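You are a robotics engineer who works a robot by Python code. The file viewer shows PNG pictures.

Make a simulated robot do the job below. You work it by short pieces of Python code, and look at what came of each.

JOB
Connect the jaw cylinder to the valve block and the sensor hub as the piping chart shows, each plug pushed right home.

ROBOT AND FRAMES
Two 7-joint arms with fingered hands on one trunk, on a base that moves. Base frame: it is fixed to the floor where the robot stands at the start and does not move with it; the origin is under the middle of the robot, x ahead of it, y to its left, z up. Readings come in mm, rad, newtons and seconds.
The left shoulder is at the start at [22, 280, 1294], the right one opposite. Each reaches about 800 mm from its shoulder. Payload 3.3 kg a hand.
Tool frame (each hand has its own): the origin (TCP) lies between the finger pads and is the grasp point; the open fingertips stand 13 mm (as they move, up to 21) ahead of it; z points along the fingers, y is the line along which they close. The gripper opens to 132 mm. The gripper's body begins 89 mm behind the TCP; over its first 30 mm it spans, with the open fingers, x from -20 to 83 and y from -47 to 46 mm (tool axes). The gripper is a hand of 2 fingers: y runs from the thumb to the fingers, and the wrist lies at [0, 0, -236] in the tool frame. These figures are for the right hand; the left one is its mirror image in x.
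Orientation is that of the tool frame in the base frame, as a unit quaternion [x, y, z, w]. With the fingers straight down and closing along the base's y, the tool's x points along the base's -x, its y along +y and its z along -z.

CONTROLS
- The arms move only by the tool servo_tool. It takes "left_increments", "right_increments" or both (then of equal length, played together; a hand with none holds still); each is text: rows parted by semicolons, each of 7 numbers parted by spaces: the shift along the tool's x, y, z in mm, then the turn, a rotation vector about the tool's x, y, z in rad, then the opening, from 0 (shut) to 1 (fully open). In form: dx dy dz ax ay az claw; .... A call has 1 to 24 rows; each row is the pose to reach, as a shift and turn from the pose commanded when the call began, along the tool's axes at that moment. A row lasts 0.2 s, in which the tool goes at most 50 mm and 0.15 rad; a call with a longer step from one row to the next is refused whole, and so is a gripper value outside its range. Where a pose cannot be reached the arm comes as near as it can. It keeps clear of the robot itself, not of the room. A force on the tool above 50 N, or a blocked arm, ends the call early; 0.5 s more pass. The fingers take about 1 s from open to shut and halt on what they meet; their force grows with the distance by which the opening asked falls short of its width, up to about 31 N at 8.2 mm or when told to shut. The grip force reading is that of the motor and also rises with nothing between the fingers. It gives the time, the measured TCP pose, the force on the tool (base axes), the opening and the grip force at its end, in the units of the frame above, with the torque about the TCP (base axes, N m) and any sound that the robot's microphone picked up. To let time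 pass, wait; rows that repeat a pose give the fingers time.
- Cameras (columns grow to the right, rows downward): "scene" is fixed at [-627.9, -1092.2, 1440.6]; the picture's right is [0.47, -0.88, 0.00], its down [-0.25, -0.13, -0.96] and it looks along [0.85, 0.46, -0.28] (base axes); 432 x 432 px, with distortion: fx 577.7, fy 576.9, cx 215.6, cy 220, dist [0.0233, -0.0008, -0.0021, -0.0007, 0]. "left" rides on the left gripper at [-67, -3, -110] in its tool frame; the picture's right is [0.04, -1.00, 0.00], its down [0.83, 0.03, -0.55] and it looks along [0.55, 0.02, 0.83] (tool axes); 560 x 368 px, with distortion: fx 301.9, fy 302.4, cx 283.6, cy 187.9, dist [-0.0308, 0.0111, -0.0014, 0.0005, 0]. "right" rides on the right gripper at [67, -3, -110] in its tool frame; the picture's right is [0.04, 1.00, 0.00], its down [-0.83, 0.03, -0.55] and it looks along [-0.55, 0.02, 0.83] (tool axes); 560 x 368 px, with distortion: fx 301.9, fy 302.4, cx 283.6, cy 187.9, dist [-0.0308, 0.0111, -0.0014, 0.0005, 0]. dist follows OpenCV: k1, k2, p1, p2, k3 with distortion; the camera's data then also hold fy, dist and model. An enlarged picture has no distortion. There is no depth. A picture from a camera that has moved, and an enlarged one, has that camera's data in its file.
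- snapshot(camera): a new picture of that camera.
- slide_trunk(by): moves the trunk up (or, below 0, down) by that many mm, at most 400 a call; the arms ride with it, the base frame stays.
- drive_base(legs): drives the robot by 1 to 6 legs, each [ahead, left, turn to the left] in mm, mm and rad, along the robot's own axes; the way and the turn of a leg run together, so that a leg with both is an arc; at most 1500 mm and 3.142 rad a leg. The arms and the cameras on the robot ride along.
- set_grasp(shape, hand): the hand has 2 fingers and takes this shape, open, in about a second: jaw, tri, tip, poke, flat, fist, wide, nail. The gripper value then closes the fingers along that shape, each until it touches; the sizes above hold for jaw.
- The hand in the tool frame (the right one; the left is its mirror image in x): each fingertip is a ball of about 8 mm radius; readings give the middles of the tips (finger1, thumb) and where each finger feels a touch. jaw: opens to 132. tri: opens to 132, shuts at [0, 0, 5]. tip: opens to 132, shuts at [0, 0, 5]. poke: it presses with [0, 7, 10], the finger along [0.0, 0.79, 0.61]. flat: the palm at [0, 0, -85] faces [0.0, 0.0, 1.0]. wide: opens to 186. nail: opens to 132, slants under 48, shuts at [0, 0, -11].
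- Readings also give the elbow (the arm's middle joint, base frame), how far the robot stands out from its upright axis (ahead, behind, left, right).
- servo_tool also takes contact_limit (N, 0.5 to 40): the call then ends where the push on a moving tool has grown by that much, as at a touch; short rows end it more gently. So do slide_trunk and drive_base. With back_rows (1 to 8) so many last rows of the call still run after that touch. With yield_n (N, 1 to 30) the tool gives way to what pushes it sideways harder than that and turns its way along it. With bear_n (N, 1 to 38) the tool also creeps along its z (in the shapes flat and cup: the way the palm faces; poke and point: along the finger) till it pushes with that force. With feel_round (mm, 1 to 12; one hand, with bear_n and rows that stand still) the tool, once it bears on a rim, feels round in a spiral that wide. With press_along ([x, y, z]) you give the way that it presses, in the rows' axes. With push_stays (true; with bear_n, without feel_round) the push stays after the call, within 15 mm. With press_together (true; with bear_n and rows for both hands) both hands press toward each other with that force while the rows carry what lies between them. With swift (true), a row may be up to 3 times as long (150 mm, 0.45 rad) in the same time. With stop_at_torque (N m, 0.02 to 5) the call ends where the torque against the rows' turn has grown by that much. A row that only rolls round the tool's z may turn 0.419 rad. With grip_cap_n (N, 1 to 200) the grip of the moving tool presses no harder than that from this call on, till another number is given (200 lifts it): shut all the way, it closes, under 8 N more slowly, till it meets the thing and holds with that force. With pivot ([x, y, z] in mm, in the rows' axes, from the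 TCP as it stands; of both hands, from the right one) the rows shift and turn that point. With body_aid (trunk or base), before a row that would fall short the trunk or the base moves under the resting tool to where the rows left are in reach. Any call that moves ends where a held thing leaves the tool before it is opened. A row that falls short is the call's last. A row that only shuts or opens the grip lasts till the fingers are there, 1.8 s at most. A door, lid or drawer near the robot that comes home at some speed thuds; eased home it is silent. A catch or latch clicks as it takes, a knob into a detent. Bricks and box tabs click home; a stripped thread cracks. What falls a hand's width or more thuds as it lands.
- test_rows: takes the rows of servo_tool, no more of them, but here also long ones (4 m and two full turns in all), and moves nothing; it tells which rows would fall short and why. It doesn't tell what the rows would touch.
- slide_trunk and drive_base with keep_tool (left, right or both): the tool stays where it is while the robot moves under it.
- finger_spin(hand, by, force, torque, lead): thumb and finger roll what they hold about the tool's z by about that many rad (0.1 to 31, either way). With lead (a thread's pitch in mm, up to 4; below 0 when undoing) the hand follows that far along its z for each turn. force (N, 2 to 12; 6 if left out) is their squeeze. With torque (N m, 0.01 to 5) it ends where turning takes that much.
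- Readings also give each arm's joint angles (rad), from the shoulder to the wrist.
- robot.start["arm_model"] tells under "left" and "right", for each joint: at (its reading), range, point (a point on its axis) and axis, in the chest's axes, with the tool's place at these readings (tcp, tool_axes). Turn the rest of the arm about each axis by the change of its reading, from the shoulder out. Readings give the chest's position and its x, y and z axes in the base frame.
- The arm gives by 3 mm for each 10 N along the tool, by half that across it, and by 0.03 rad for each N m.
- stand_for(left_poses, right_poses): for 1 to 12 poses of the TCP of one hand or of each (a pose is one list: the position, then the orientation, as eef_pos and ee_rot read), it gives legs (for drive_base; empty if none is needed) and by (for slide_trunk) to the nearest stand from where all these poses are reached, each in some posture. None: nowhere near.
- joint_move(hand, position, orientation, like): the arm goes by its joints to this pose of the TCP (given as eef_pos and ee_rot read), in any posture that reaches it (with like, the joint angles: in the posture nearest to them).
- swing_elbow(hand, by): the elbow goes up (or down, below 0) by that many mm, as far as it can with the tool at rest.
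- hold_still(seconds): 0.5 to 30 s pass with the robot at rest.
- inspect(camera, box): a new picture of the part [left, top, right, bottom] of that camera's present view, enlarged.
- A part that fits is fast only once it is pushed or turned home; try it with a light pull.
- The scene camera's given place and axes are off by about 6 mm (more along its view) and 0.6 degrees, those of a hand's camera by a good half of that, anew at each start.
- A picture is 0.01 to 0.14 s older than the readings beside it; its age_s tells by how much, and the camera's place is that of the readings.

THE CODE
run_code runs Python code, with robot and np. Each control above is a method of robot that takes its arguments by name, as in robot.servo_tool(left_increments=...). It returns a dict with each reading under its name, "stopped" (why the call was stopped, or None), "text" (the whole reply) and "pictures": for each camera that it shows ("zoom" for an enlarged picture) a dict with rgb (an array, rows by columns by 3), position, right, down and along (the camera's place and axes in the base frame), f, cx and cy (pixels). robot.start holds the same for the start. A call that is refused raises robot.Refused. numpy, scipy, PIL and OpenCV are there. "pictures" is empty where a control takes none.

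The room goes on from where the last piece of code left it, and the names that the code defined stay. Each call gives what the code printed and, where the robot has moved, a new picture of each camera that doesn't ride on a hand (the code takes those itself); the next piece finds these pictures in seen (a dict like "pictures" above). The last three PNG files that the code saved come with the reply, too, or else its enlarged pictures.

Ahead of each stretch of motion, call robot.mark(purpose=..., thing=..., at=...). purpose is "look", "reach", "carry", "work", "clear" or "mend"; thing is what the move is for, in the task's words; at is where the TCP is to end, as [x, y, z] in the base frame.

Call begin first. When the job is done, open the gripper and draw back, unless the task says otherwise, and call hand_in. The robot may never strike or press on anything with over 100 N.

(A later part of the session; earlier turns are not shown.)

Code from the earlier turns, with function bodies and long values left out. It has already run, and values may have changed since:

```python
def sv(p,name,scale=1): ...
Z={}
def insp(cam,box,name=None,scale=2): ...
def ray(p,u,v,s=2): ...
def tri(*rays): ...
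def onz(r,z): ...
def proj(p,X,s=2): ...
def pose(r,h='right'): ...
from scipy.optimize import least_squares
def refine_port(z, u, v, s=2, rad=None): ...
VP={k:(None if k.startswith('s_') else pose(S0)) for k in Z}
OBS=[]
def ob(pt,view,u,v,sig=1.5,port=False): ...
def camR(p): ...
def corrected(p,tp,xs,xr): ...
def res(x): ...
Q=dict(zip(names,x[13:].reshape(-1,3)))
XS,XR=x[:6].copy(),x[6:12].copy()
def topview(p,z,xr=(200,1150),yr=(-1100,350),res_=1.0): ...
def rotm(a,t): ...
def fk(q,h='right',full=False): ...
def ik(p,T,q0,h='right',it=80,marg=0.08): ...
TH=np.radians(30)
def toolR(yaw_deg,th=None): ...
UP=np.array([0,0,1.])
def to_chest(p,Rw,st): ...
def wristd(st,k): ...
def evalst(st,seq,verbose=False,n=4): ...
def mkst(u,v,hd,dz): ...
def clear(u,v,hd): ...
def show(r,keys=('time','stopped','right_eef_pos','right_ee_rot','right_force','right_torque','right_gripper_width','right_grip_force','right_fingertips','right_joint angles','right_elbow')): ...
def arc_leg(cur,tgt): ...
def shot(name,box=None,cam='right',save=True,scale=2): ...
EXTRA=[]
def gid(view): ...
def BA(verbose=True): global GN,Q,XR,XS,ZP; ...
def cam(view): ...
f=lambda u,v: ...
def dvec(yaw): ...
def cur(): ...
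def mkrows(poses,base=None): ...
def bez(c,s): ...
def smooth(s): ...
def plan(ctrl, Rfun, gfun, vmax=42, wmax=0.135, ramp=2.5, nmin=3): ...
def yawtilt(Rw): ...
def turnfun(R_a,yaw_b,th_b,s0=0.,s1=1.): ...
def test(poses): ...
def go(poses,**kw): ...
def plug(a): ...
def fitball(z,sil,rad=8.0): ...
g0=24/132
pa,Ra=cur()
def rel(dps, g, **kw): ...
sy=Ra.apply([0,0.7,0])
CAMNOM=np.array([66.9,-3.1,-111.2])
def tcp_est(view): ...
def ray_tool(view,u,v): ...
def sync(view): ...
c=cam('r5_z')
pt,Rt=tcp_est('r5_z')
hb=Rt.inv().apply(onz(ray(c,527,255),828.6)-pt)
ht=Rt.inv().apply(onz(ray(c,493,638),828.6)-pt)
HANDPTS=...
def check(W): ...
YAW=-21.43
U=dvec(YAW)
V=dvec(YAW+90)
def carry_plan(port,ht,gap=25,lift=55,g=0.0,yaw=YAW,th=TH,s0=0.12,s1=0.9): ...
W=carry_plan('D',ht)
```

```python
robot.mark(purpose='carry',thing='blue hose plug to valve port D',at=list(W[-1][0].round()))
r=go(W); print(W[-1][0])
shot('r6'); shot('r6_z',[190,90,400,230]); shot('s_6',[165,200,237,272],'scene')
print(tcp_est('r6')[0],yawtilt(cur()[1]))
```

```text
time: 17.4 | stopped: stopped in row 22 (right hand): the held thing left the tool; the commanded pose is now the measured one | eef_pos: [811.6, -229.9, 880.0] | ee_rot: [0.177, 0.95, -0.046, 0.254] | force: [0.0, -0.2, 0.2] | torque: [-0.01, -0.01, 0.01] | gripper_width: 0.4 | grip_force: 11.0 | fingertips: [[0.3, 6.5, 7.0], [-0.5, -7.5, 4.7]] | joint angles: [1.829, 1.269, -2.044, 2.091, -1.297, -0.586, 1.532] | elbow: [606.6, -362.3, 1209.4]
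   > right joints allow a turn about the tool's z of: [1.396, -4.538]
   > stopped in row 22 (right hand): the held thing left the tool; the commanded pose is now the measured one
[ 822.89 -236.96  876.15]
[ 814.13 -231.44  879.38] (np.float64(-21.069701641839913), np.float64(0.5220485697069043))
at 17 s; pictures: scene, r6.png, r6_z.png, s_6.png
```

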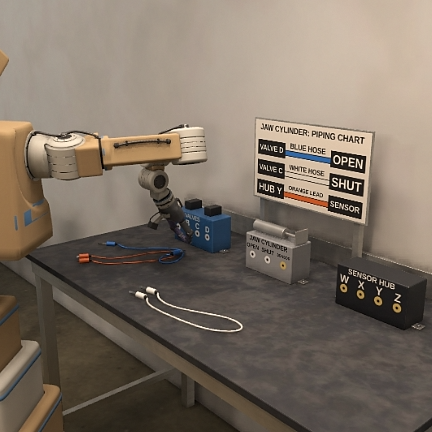

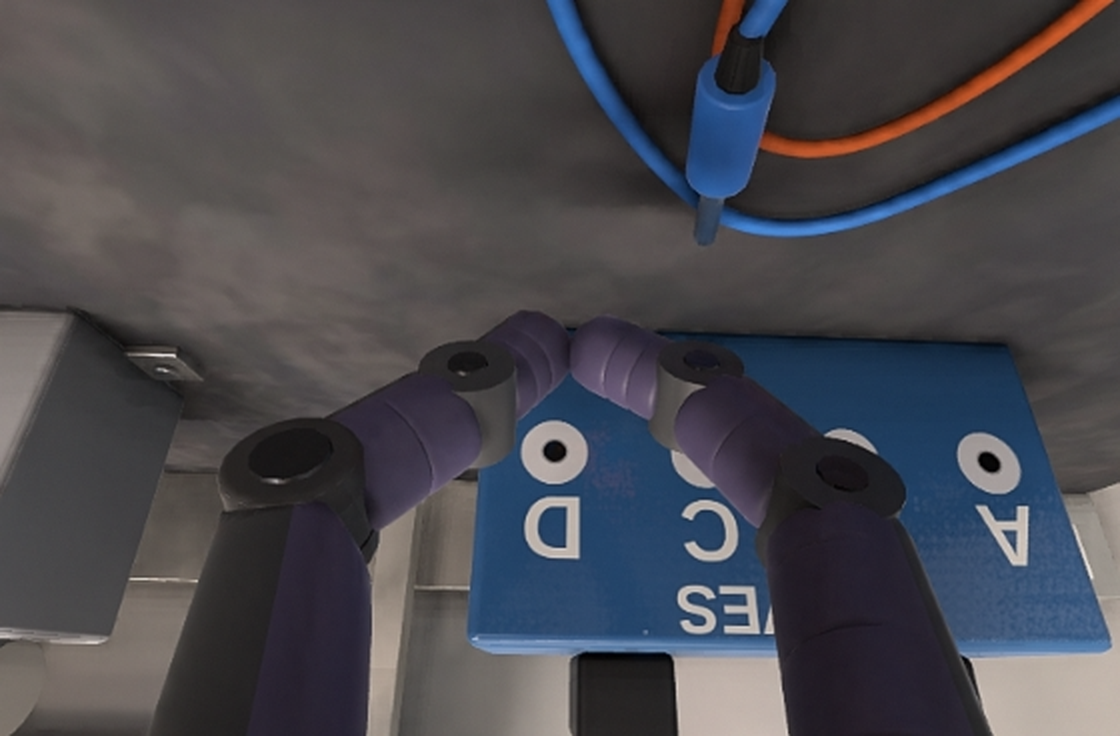

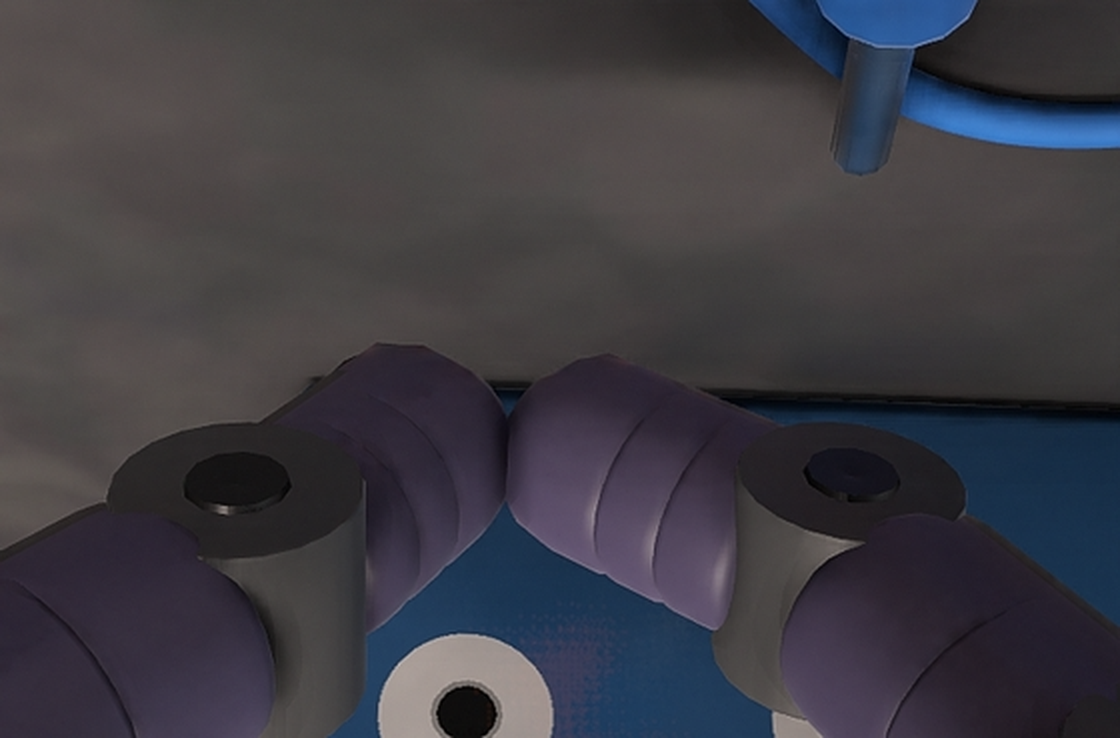

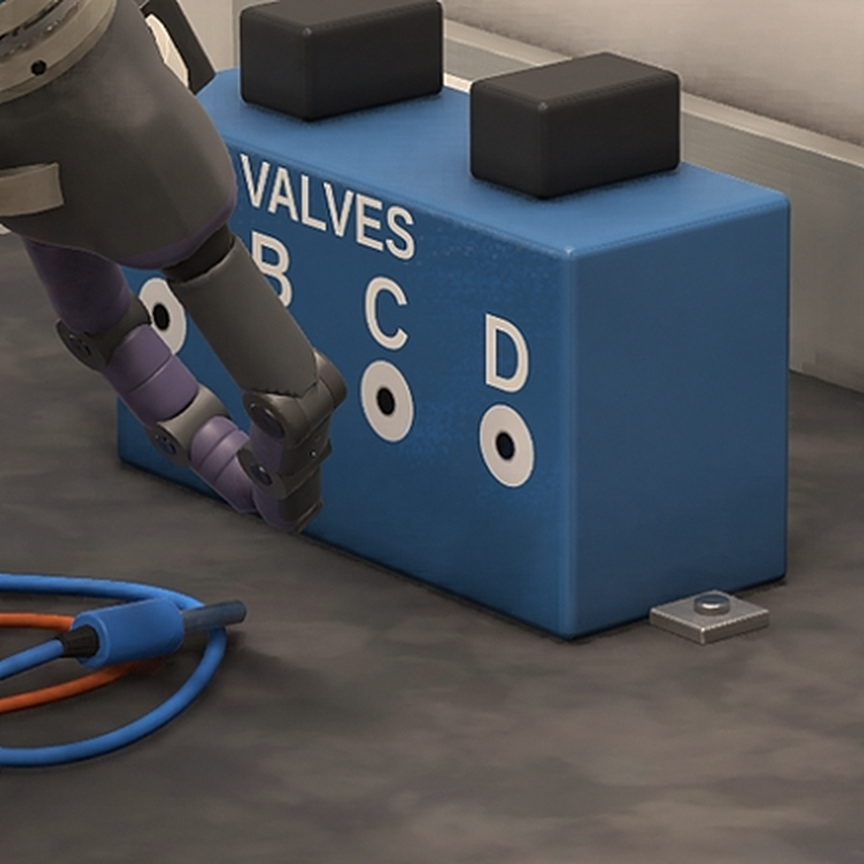

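```python
shot('r6_p',[290,0,450,130]); shot('s_6p',[135,222,207,294],'scene'); shot('s_6q',[70,215,190,295],'scene')
for k,u,v in [('D',554,451),('A',989,462)]:
    u2,v2=refine_port(Z['r6'],u,v,rad=11); print(k,u2,v2,proj(cam('r6'),Q[k]))
print(refine_port(Z['r6_z'],466,710,rad=25),proj(cam('r6_z'),Q['D']))
print(robot.inspect(camera='right',box=[230,195,323,256])['pictures']['zoom']['f'])
```

```text
D 554.3650845253576 450.8397269180754 [552.5 453. ]
A 988.7025056095737 461.9007105459985 [990.3  464.75]
(np.float64(466.2093282473001), np.float64(712.6389824630933)) [460.11 717.69]
1812.9
at 17 s; pictures: r6_p.png, s_6p.png, s_6q.png
```

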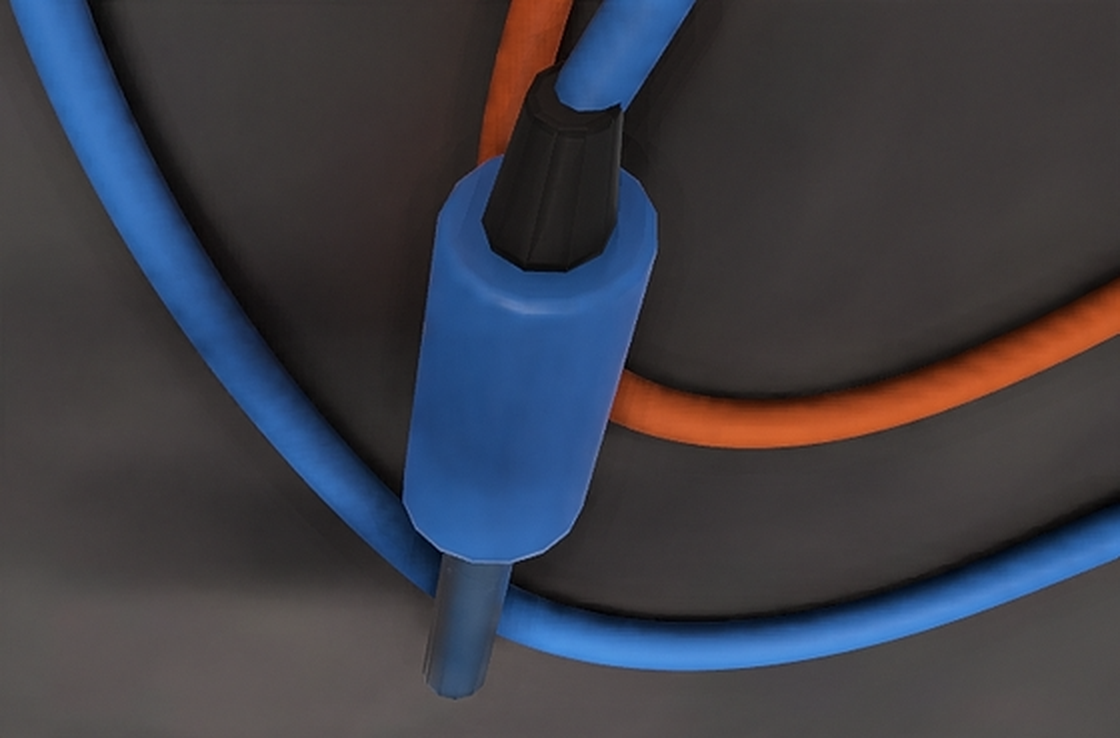

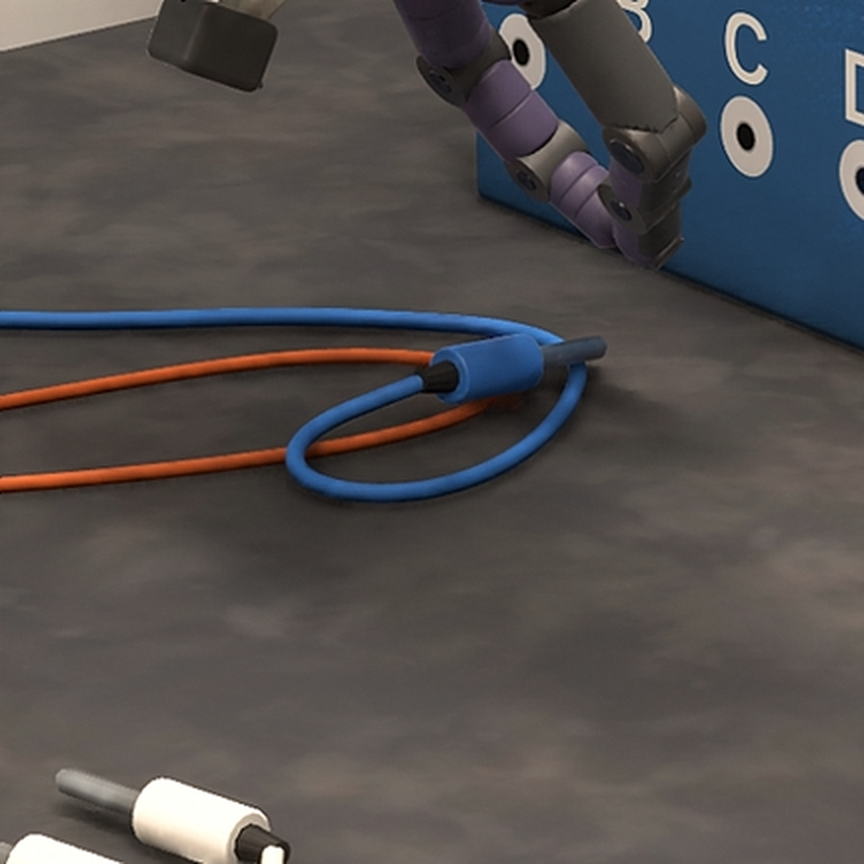

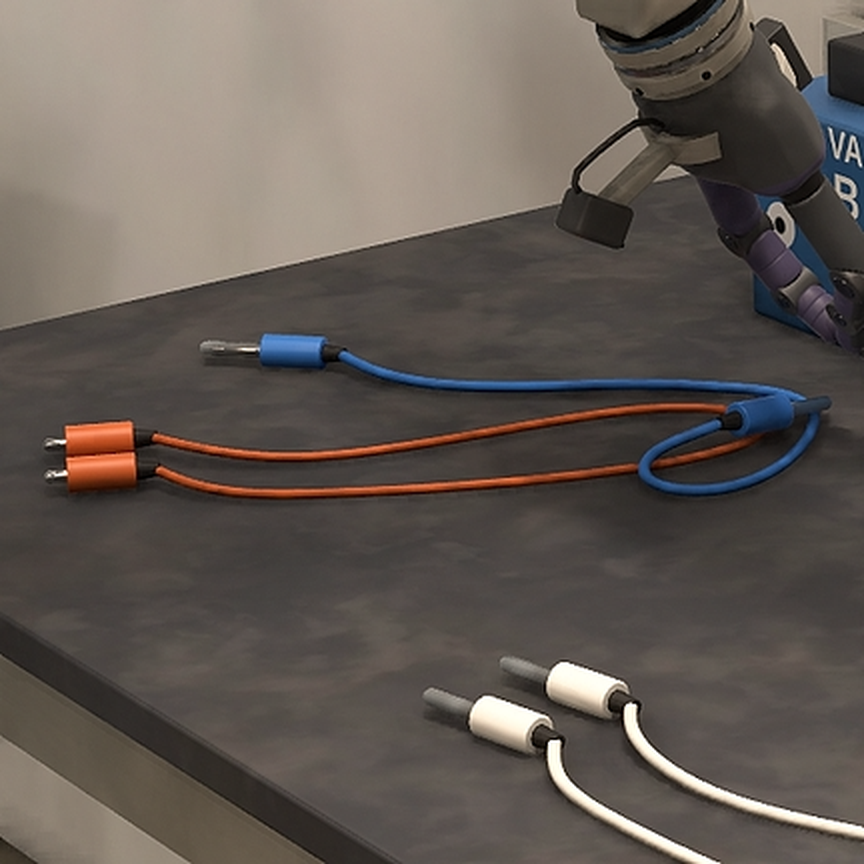

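```python
OBS.append(('D','r6_z',466.2,712.6,1.0)); OBS.append(('A','r6',988.7,461.9,0.7))
EXTRA.append(lambda xs,xr,Q_,zp:[(zp-829.0)/0.6])
BA(True)
def tri2(*a):
    X,e=tri(*[ray(cam(v),u,w) for v,u,w in a]); return X,e
tip,e1=tri2(('r6_p',454,685),('s_6p',605,347)); back,e2=tri2(('r6_p',573,98),('s_6p',421,381))
d=tip-back; print(tip,e1,back,e2,np.linalg.norm(d),'yaw',np.degrees(np.arctan2(d[1],d[0])),'pitch',np.degrees(np.arcsin(d[2]/np.linalg.norm(d))),tip@U,tip@V)
```

```text
cost 13.7 XS [-5.49 -3.8   3.86] [-0.25  0.23 -0.46] XR [ 0.3  -2.39  6.16] [-0.28 -0.24 -0.06] sd [0.46 0.46 0.69] zp 828.65 0.48
A [ 942.74 -123.72  870.66]; B [ 924.37 -170.29  870.66]; C [ 906.01 -216.85  870.66]; D [ 887.64 -263.41  870.67]; OPEN [ 812.3 -454.3  870.7]; SENSOR [ 768.24 -566.03  870.7 ]; SHUT [ 790.27 -510.17  870.71]; W [ 693.27 -756.86  870.63]; X [ 674.89 -803.44  870.63]; Y [ 656.5  -850.01  870.63]; Zp [ 638.12 -896.58  870.63]; b1back [766.57   7.71 828.53]; b1tip [734.85  67.49 828.75]; b2back [801.54  26.11 828.53]; b2tip [769.85  85.77 828.7 ]; o1back [642.52  -1.96 828.52]; o1tip [611.7   33.72 828.74]; o2back [671.76  24.   828.51]; o2tip [640.79  59.4  828.71]; vbolt [ 911.94 -312.57  827.79]; vcorner_bot [ 883.14 -285.27  821.33]; vcorner_top [ 883.31 -285.07  927.97]; w1back [ 492.29 -306.24  828.67]; w1tip [ 502.75 -239.63  828.67]; w2back [ 530.97 -313.05  828.74]; w2tip [ 541.67 -246.61  828.54]; 
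A D 150.16 -21.52
OPEN SENSOR 120.11 -21.52
W Zp 150.21 -21.54
{(np.float64(260.3), np.float64(-249.2), np.float64(1280.0)): array([ 0.32,  0.24,  0.31,  0.  ,  0.  , -0.  ]), (np.float64(608.3), np.float64(-35.6), np.float64(1280.7)): array([-0.18, -0.08,  0.22,  0.  , -0.  , -0.  ]), (np.float64(707.1), np.float64(-193.7), np.float64(942.4)): array([ 0.02, -0.14, -0.38, -0.  , -0.  ,  0.  ]), (np.float64(823.9), np.float64(-96.8), np.float64(940.9)): array([-0.16, -0.07, -0.02,  0.  , -0.  , -0.  ])}
[ 850.25 -205.65  826.26] [0.1, 0.1] [ 783.08 -190.54  835.5 ] [0.1, 0.1] 69.46875872424874 yaw -12.67768003990713 pitch -7.6500549594933895 866.6027895132758 119.21722854154109
at 17 s; pictures: none, as the robot has not moved
```

```python
YAW=-21.52; U=dvec(YAW); V=dvec(YAW+90)
dd=d/np.linalg.norm(d); mid=(tip+back)/2; gp=mid-dd*(33.9-22.0); gy=np.degrees(np.arctan2(d[1],d[0])); print(gp)
robot.mark(purpose='mend',thing='blue hose plug',at=list(gp.round()))
r=robot.set_grasp(shape='nail',hand='right'); show(r)
th2=np.radians(15-7.6)
Rg=toolR(gy,th2); pre=gp+UP*38-dvec(gy)*4
pa,Ra=cur()
W=plan([pa,(pa+pre)/2+UP*5,pre],turnfun(Ra,gy,th2),lambda s:1+(28/132-1)*smooth(s/0.8),nmin=6); check(W); t=test(W)
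```

```text
[ 805.16 -195.51  832.46]
time: 18.3 | stopped: None | eef_pos: [811.7, -230.2, 879.7] | ee_rot: [0.177, 0.95, -0.046, 0.254] | force: [0.5, -0.8, -0.3] | torque: [-0.02, 0.0, -0.02] | gripper_width: 122.5 | grip_force: 0.1 | fingertips: [[0.2, 70.6, 7.4], [-0.4, -71.0, 6.5]] | joint angles: [1.829, 1.269, -2.044, 2.089, -1.297, -0.585, 1.532] | elbow: [606.6, -362.3, 1209.4]
nearest to the faces 36.9 camera over table 97.8
6 rows: every row is in reach
right fingertips at the last pose, as now bent (base frame): [[818.0, -125.0, 864.0], [786.0, -267.0, 866.0]]
at 18 s; pictures: scene
```

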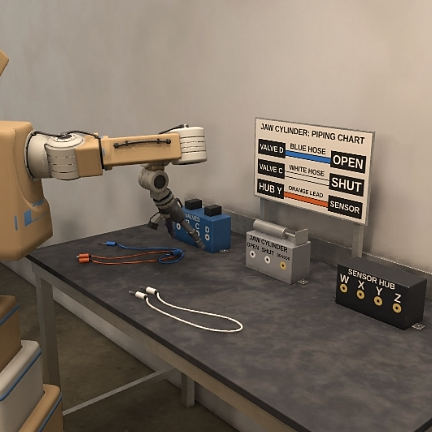

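```python
r=go(W); print(W[-1][0])
shot('r7'); shot('r7_z',[170,60,410,218]); shot('s_7',[135,212,207,284],'scene')
```

```text
time: 20.3 | stopped: None | eef_pos: [801.7, -196.2, 871.5] | ee_rot: [0.112, 0.992, -0.008, 0.064] | force: [-0.4, 1.1, 0.2] | torque: [0.01, -0.02, -0.05] | gripper_width: 61.4 | grip_force: 0.0 | fingertips: [[-0.1, 31.3, -8.0], [0.7, -42.6, 3.3]] | joint angles: [1.831, 1.14, -1.979, 1.756, -1.312, -0.066, 1.204] | elbow: [630.1, -333.9, 1215.1]
   > right joints allow a turn about the tool's z of: [1.745, -4.189]
[ 801.25 -194.63  870.46]
at 21 s; pictures: scene, r7.png, r7_z.png, s_7.png
```

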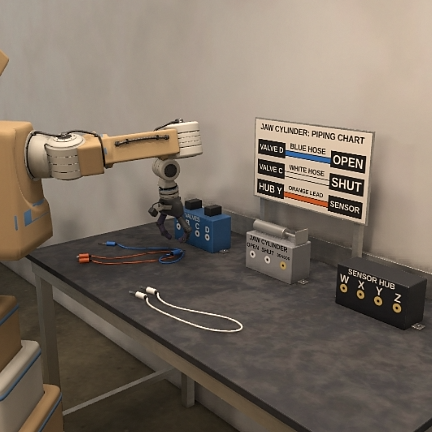

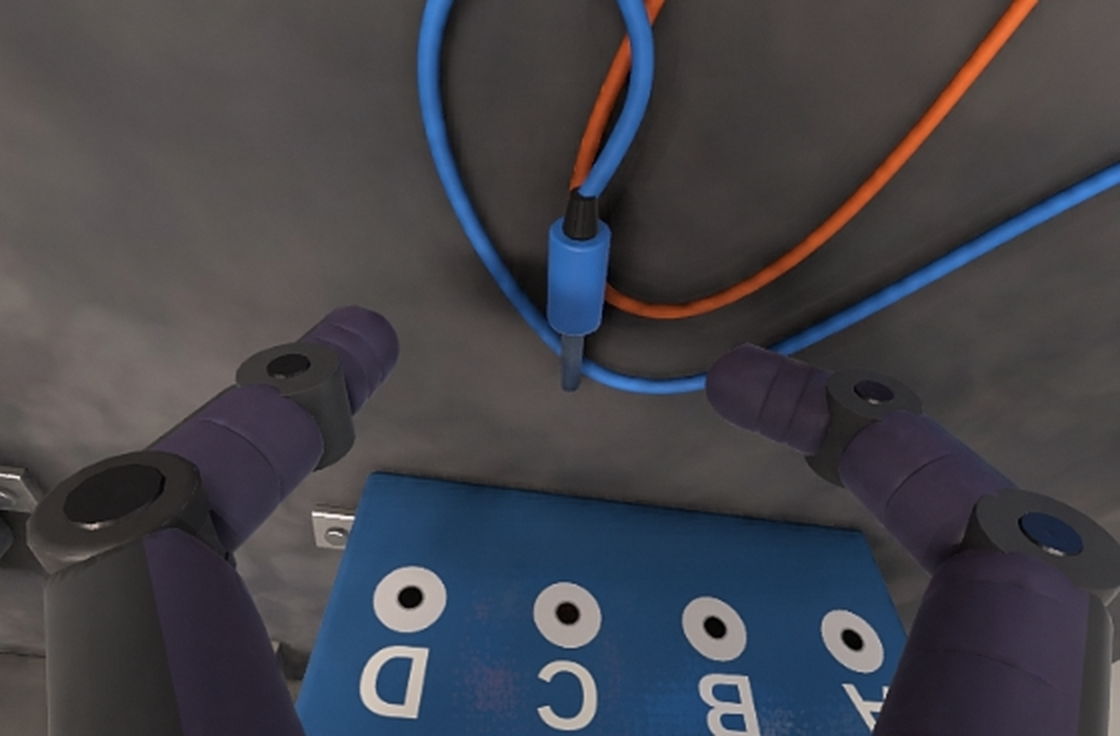

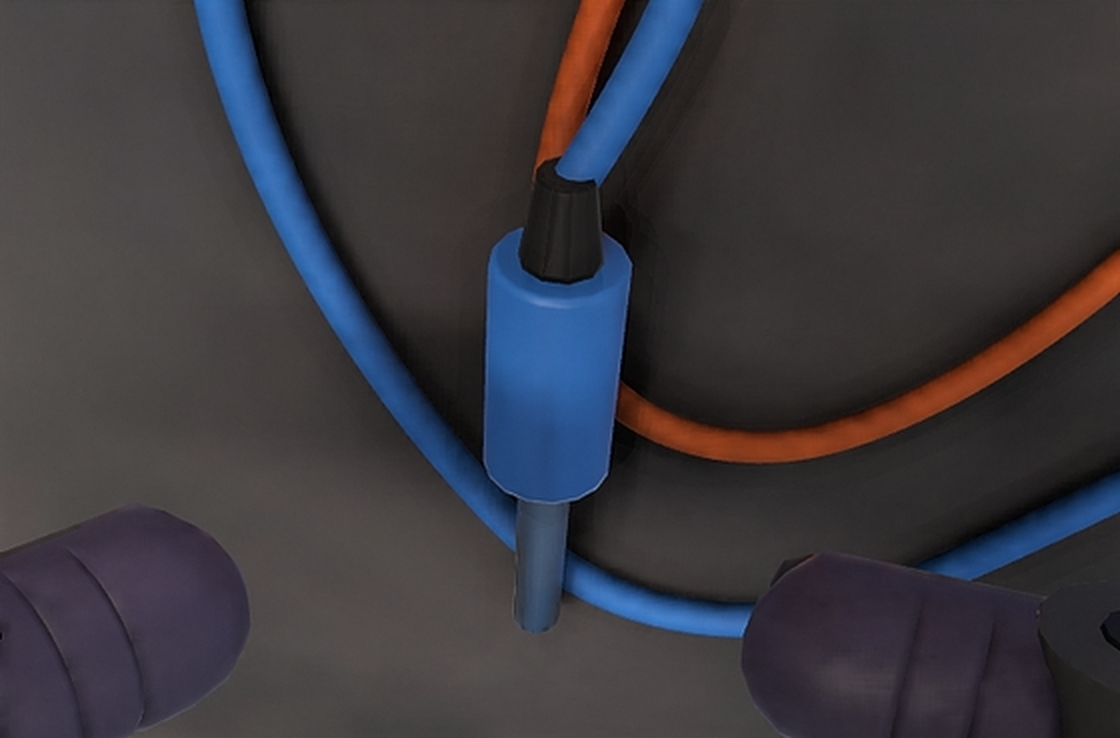

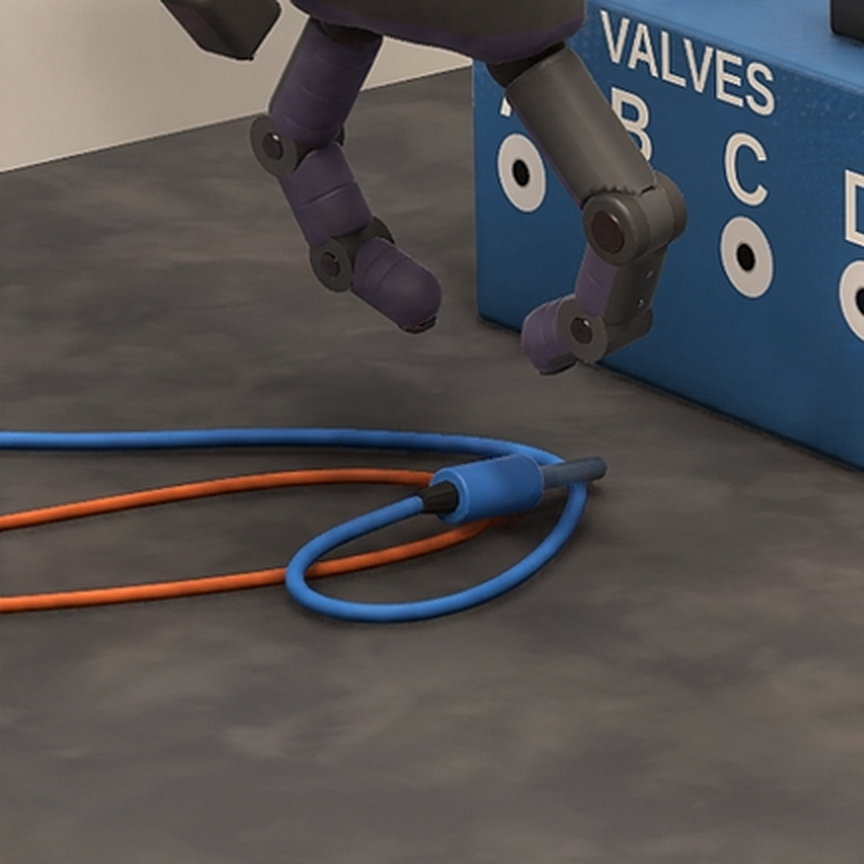

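```python
shot('r8'); shot('s_8',[135,212,207,284],'scene')
print(r['text'])
```

```text
time: 20.3
left_eef_pos: [416.4, 643.1, 1047.6]
left_ee_rot: [-0.188, 0.982, 0.0, -0.001]
left_force: [0.2, -0.1, 0.3]
left_torque: [-0.01, 0.01, -0.01]
left_gripper_width: 131.9
left_grip_force: 0.0
left_shape: jaw
left_fingertips: [[0.6, 74.1, 5.4], [-0.2, -74.8, 4.6]]
left_joint angles: [-0.225, 2.524, 0.023, 1.922, -0.853, 0.723, -2.368]
left_elbow: [215.5, 557.7, 1419.2]
right_eef_pos: [801.7, -196.2, 871.5]
right_ee_rot: [0.112, 0.992, -0.008, 0.064]
right_force: [-0.4, 1.1, 0.2]
right_torque: [0.01, -0.02, -0.05]
right_gripper_width: 61.4
right_grip_force: 0.0
right_shape: nail
right_fingertips: [[-0.1, 31.3, -8.0], [0.7, -42.6, 3.3]]
right_joint angles: [1.831, 1.14, -1.979, 1.756, -1.312, -0.066, 1.204]
right_elbow: [630.1, -333.9, 1215.1]
right joints allow a turn about the tool's z of: [1.745, -4.189]
trunk travel left (down, up): [-476.0, 285.0]
robot x, y, heading: [278.1, 104.2, 0.379]
stands out: [426.0, 291.0, 537.0, 603.0]
chest position: [284.0, 102.9, 1195.2]
chest axes: [[0.9296, 0.3674, -0.0286], [-0.3675, 0.93, 0.0003], [0.0267, 0.0102, 0.9996]]
at 21 s; pictures: r8.png, s_8.png
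```

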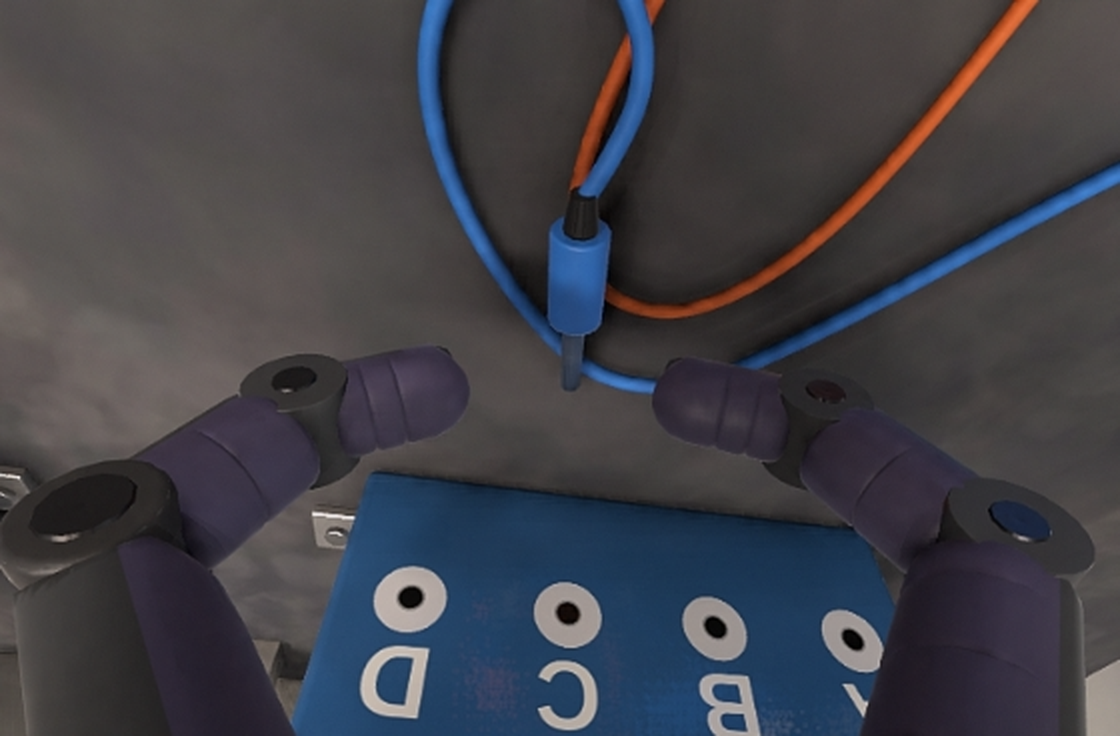

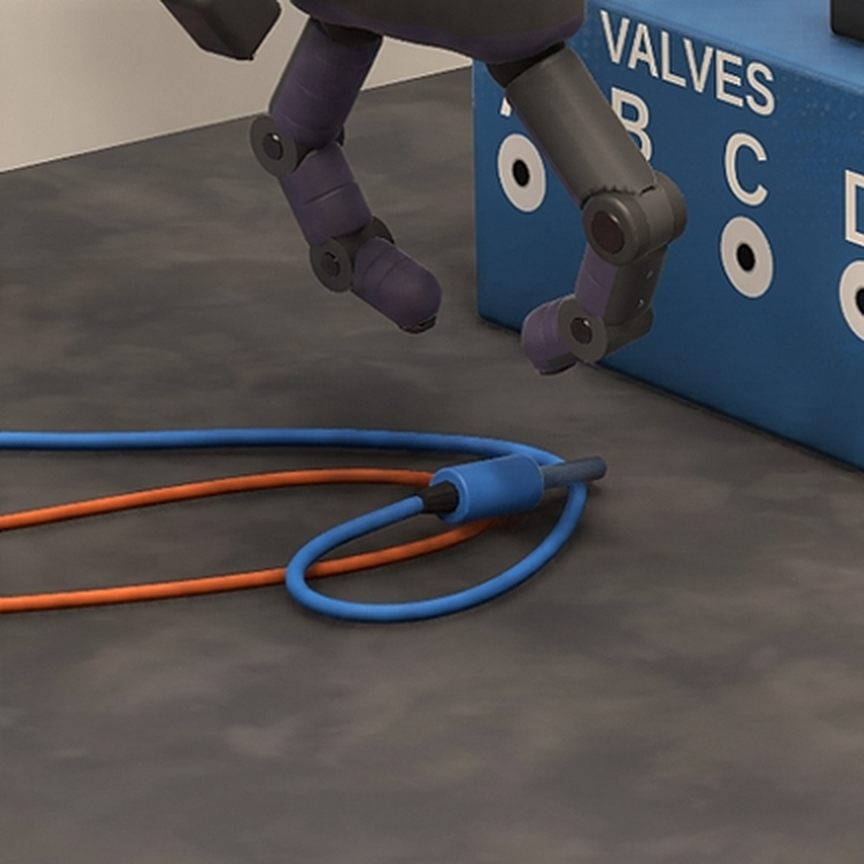

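```python
for k,u,v in [('D',410,597),('C',567,613),('B',714,627),('A',852,639)]:
    u2,v2=refine_port(Z['r8'],u,v,rad=11); print(k,u2,v2,proj(cam('r8'),Q[k])); OBS.append((k,'r8',u2,v2,0.7))
BA(False); print(Q['D'],Q['C'])
shot('r8_z',[200,80,380,240])
tip,e1=tri2(('r6_p',454,685),('s_6p',605,347),('r7_z',537,624)); back,e2=tri2(('r6_p',573,98),('s_6p',421,381),('r7_z',567,176))
d=tip-back; print(tip,e1,back,e2,np.linalg.norm(d),'yaw',np.degrees(np.arctan2(d[1],d[0])),'pitch',np.degrees(np.arcsin(d[2]/np.linalg.norm(d))))
dh=d*[1,1,0]; dh/=np.linalg.norm(dh); dl=np.cross(UP,dh); c=cam('r7_z')
for nm,uvs in [('orange',[(622,402),(690,438),(760,445),(900,415),(1050,310),(550,170)]),('blue',[(300,240),(400,400),(490,515),(640,610)])]:
    print(nm,[ (round((onz(ray(c,*uv),823)-back)@dh,1),round((onz(ray(c,*uv),823)-back)@dl,1)) for uv in uvs])
```

```text
D 410.39550264550263 597.0198412698413 [412.49 598.34]
C 567.6247651847214 612.9459924859111 [569.36 613.85]
B 715.0008759635599 626.9875613174491 [716.45 627.5 ]
A 852.4020376175548 639.3902821316615 [853.51 639.54]
cost 14.6 XS [-5.47 -3.66  3.91] [-0.25  0.23 -0.47] XR [ 0.23 -2.22  6.11] [-0.26 -0.22 -0.06] sd [0.43 0.43 0.66] zp 828.68 0.47
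[ 887.43 -263.48  870.7 ] [ 905.8  -216.93  870.7 ]
[ 849.68 -205.73  826.33] [0.3, 0.2, 0.4] [ 782.94 -190.52  835.51] [0.1, 0.2, 0.1] 69.06388198513153 yaw -12.8348704622235 pitch -7.635466906164462
orange [(np.float64(34.1), np.float64(8.9)), (np.float64(39.0), np.float64(17.7)), (np.float64(39.7), np.float64(26.5)), (np.float64(34.6), np.float64(42.9)), (np.float64(19.6), np.float64(57.0)), (np.float64(5.0), np.float64(-1.2))]
blue [(np.float64(14.3), np.float64(-28.6)), (np.float64(34.9), np.float64(-17.9)), (np.float64(52.1), np.float64(-6.7)), (np.float64(67.8), np.float64(14.2))]
at 21 s; pictures: r8_z.png
```

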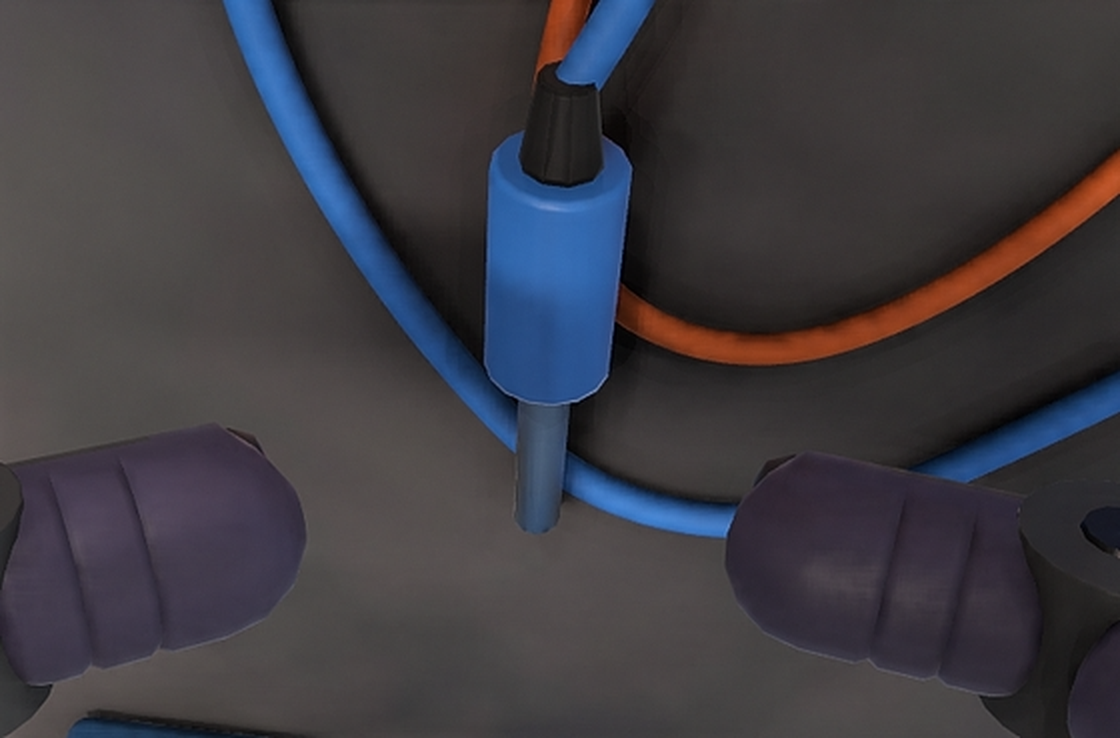

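```python
dd=d/np.linalg.norm(d); mid=(tip+back)/2; gp=mid-dd*(33.9-20.5); gy=np.degrees(np.arctan2(d[1],d[0])); Rg=toolR(gy,th2)
tgt=gp-Rg.apply([0,-0.5,-10]); print(gp,tgt)
pa,Ra=sync('r8'); g1=21/132
robot.mark(purpose='mend',thing='blue hose plug',at=list(tgt.round()))
W=plan([pa,tgt+UP*12],turnfun(Ra,gy,th2),lambda s:g1,vmax=14,ramp=1.5)
r=robot.servo_tool(right_increments=mkrows(W,(pa,Ra))); show(r)
shot('r9_z',[200,110,380,270]); shot('s_9',[145,222,197,274],'scene')
print(tcp_est('r9_z')[0],W[-1][0])
```

```text
[ 803.36 -195.17  832.7 ] [ 804.73 -194.97  822.78]
time: 22.2 | stopped: None | eef_pos: [805.3, -194.5, 833.8] | ee_rot: [0.112, 0.992, -0.009, 0.065] | force: [-0.7, -0.3, 0.4] | torque: [0.01, 0.0, -0.03] | gripper_width: 21.4 | grip_force: 0.0 | fingertips: [[0.9, 18.8, -10.8], [-0.1, -18.6, -11.1]] | joint angles: [1.724, 1.112, -1.997, 1.7, -1.206, -0.108, 1.178] | elbow: [634.5, -327.2, 1203.6]
   > right joints allow a turn about the tool's z of: [1.92, -4.189]
[ 807.05 -193.65  835.8 ] [ 804.73 -194.97  834.78]
at 22 s; pictures: scene, r9_z.png, s_9.png
```

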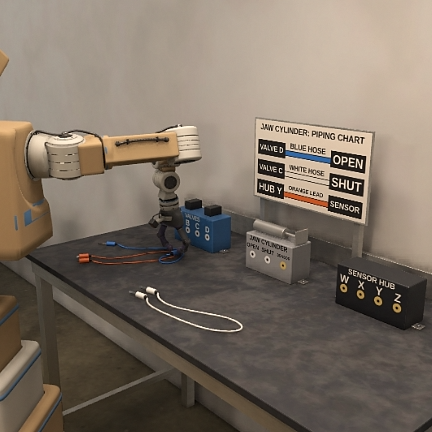

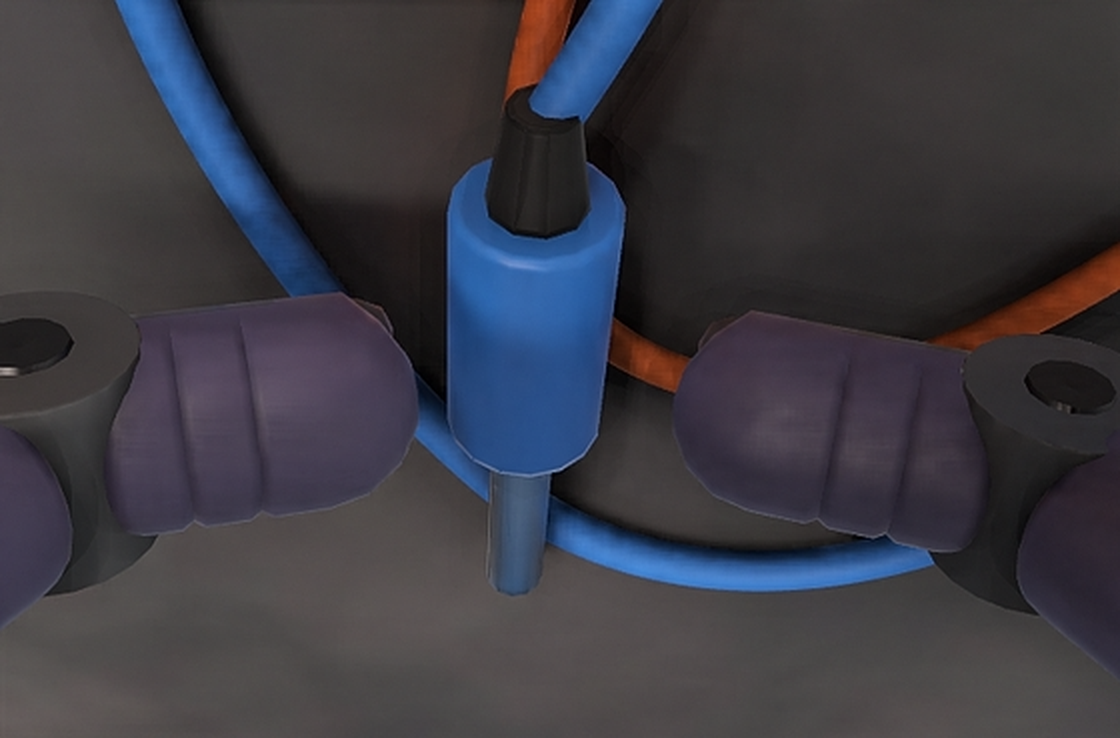

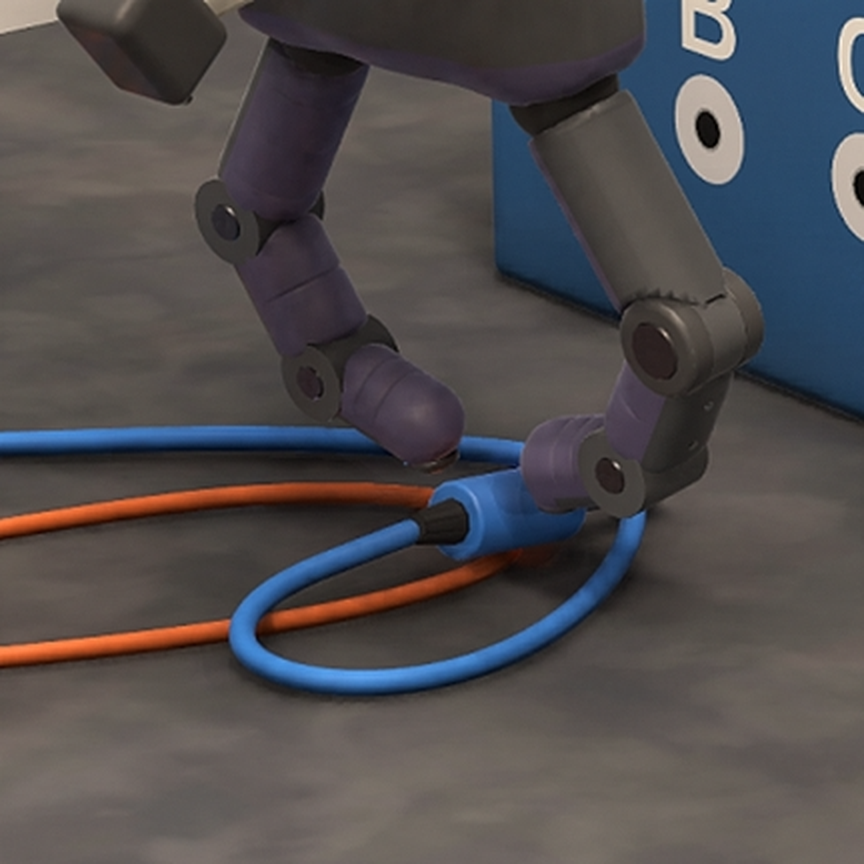

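```python
def locate(view,obs,sig_prior=0.7):
    # true TCP from known world points seen in a hand picture
    c=corrected(Z[view],VP[view],XS,XR); pc,Rt=tcp_est(view); ps=(pc+VP[view][0])/2
    def f(t):
        c2=dict(c); c2['position']=c['position']+(t-pc)
        return np.r_[(t-ps)/sig_prior,np.concatenate([(proj(c2,X)-[u,v])/s for X,u,v,s in obs])]
    s=least_squares(f,ps); return s.x,Rt,f(s.x)
def tool_cam(view):
    c=corrected(Z[view],VP[view],XS,XR); pc,Rt=tcp_est(view); c=dict(c)
    c['position']=Rt.inv().apply(c['position']-pc)
    for k in ('right','down','along'): c[k]=Rt.inv().apply(c[k])
    return c
t9,R9,e=locate('r9_z',[(back,543,109,4),(tip,515,584,5)]); print(t9,e)
ct=tool_cam('r9_z'); print([proj(ct,t) for t in ([0,18.7,-11],[0,-18.7,-11])])
print('grip point in tool',R9.inv().apply(gp-t9))
cs=cam('s_9'); print([proj(cs,t9+R9.apply(t)) for t in ([0,18.7,-11],[0,-18.7,-11])])
```

```text
[ 806.11 -193.56  834.53] [-0.1   0.74 -0.39  0.17  0.09  0.26 -0.52]
[array([781.75, 407.82]), array([333.16, 393.54])]
grip point in tool [ 2.54 -2.18  1.52]
[array([418.53, 424.37]), array([561.02, 467.56])]
at 22 s; pictures: none, as the robot has not moved
```

```python
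s_=np.array([2.5,-1.3,11.5])
def trows(rows): return '; '.join(' '.join(f'{v:.4f}' for v in x) for x in rows)
r=robot.servo_tool(right_increments=trows([np.r_[2.2,-1.3,5,0,0,0,g1],np.r_[2.5,-1.3,9,0,0,0,g1],np.r_[s_,0,0,0,g1]]),contact_limit=2.5); show(r)
shot('r10a_z',[200,110,380,270])
r=robot.servo_tool(right_increments='0 0 0 0 0 0 0',grip_cap_n=8); show(r)
shot('r10_z',[200,110,380,270]); shot('s_10',[145,222,197,274],'scene')
```

```text
time: 23.1 | stopped: None | eef_pos: [801.9, -196.2, 824.3] | ee_rot: [0.112, 0.992, -0.009, 0.065] | force: [-0.5, -0.7, -0.8] | torque: [0.03, -0.01, 0.01] | gripper_width: 21.3 | grip_force: 0.0 | fingertips: [[0.9, 18.8, -10.8], [-0.1, -18.6, -11.1]] | joint angles: [1.691, 1.114, -2.002, 1.693, -1.173, -0.124, 1.169] | elbow: [635.3, -323.9, 1199.6]
   > right joints allow a turn about the tool's z of: [1.92, -4.189]
time: 24.1 | stopped: None | eef_pos: [802.0, -196.1, 824.4] | ee_rot: [0.112, 0.992, -0.008, 0.065] | force: [0.7, 0.5, 0.5] | torque: [-0.02, -0.02, 0.01] | gripper_width: 13.2 | grip_force: 8.0 | fingertips: [[0.6, 12.8, -12.0], [0.5, -14.8, -12.1]] | joint angles: [1.693, 1.114, -2.0, 1.693, -1.173, -0.124, 1.169] | elbow: [635.3, -323.9, 1199.6]
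   > right_mean force: [0.08, 0.28, -0.14]
   > right_touch: [[-0.5, 6.7, -12.2], [0.7, -8.5, -11.0]]
   > right joints allow a turn about the tool's z of: [1.92, -4.189]
at 24 s; pictures: scene, r10a_z.png, r10_z.png, s_10.png
```

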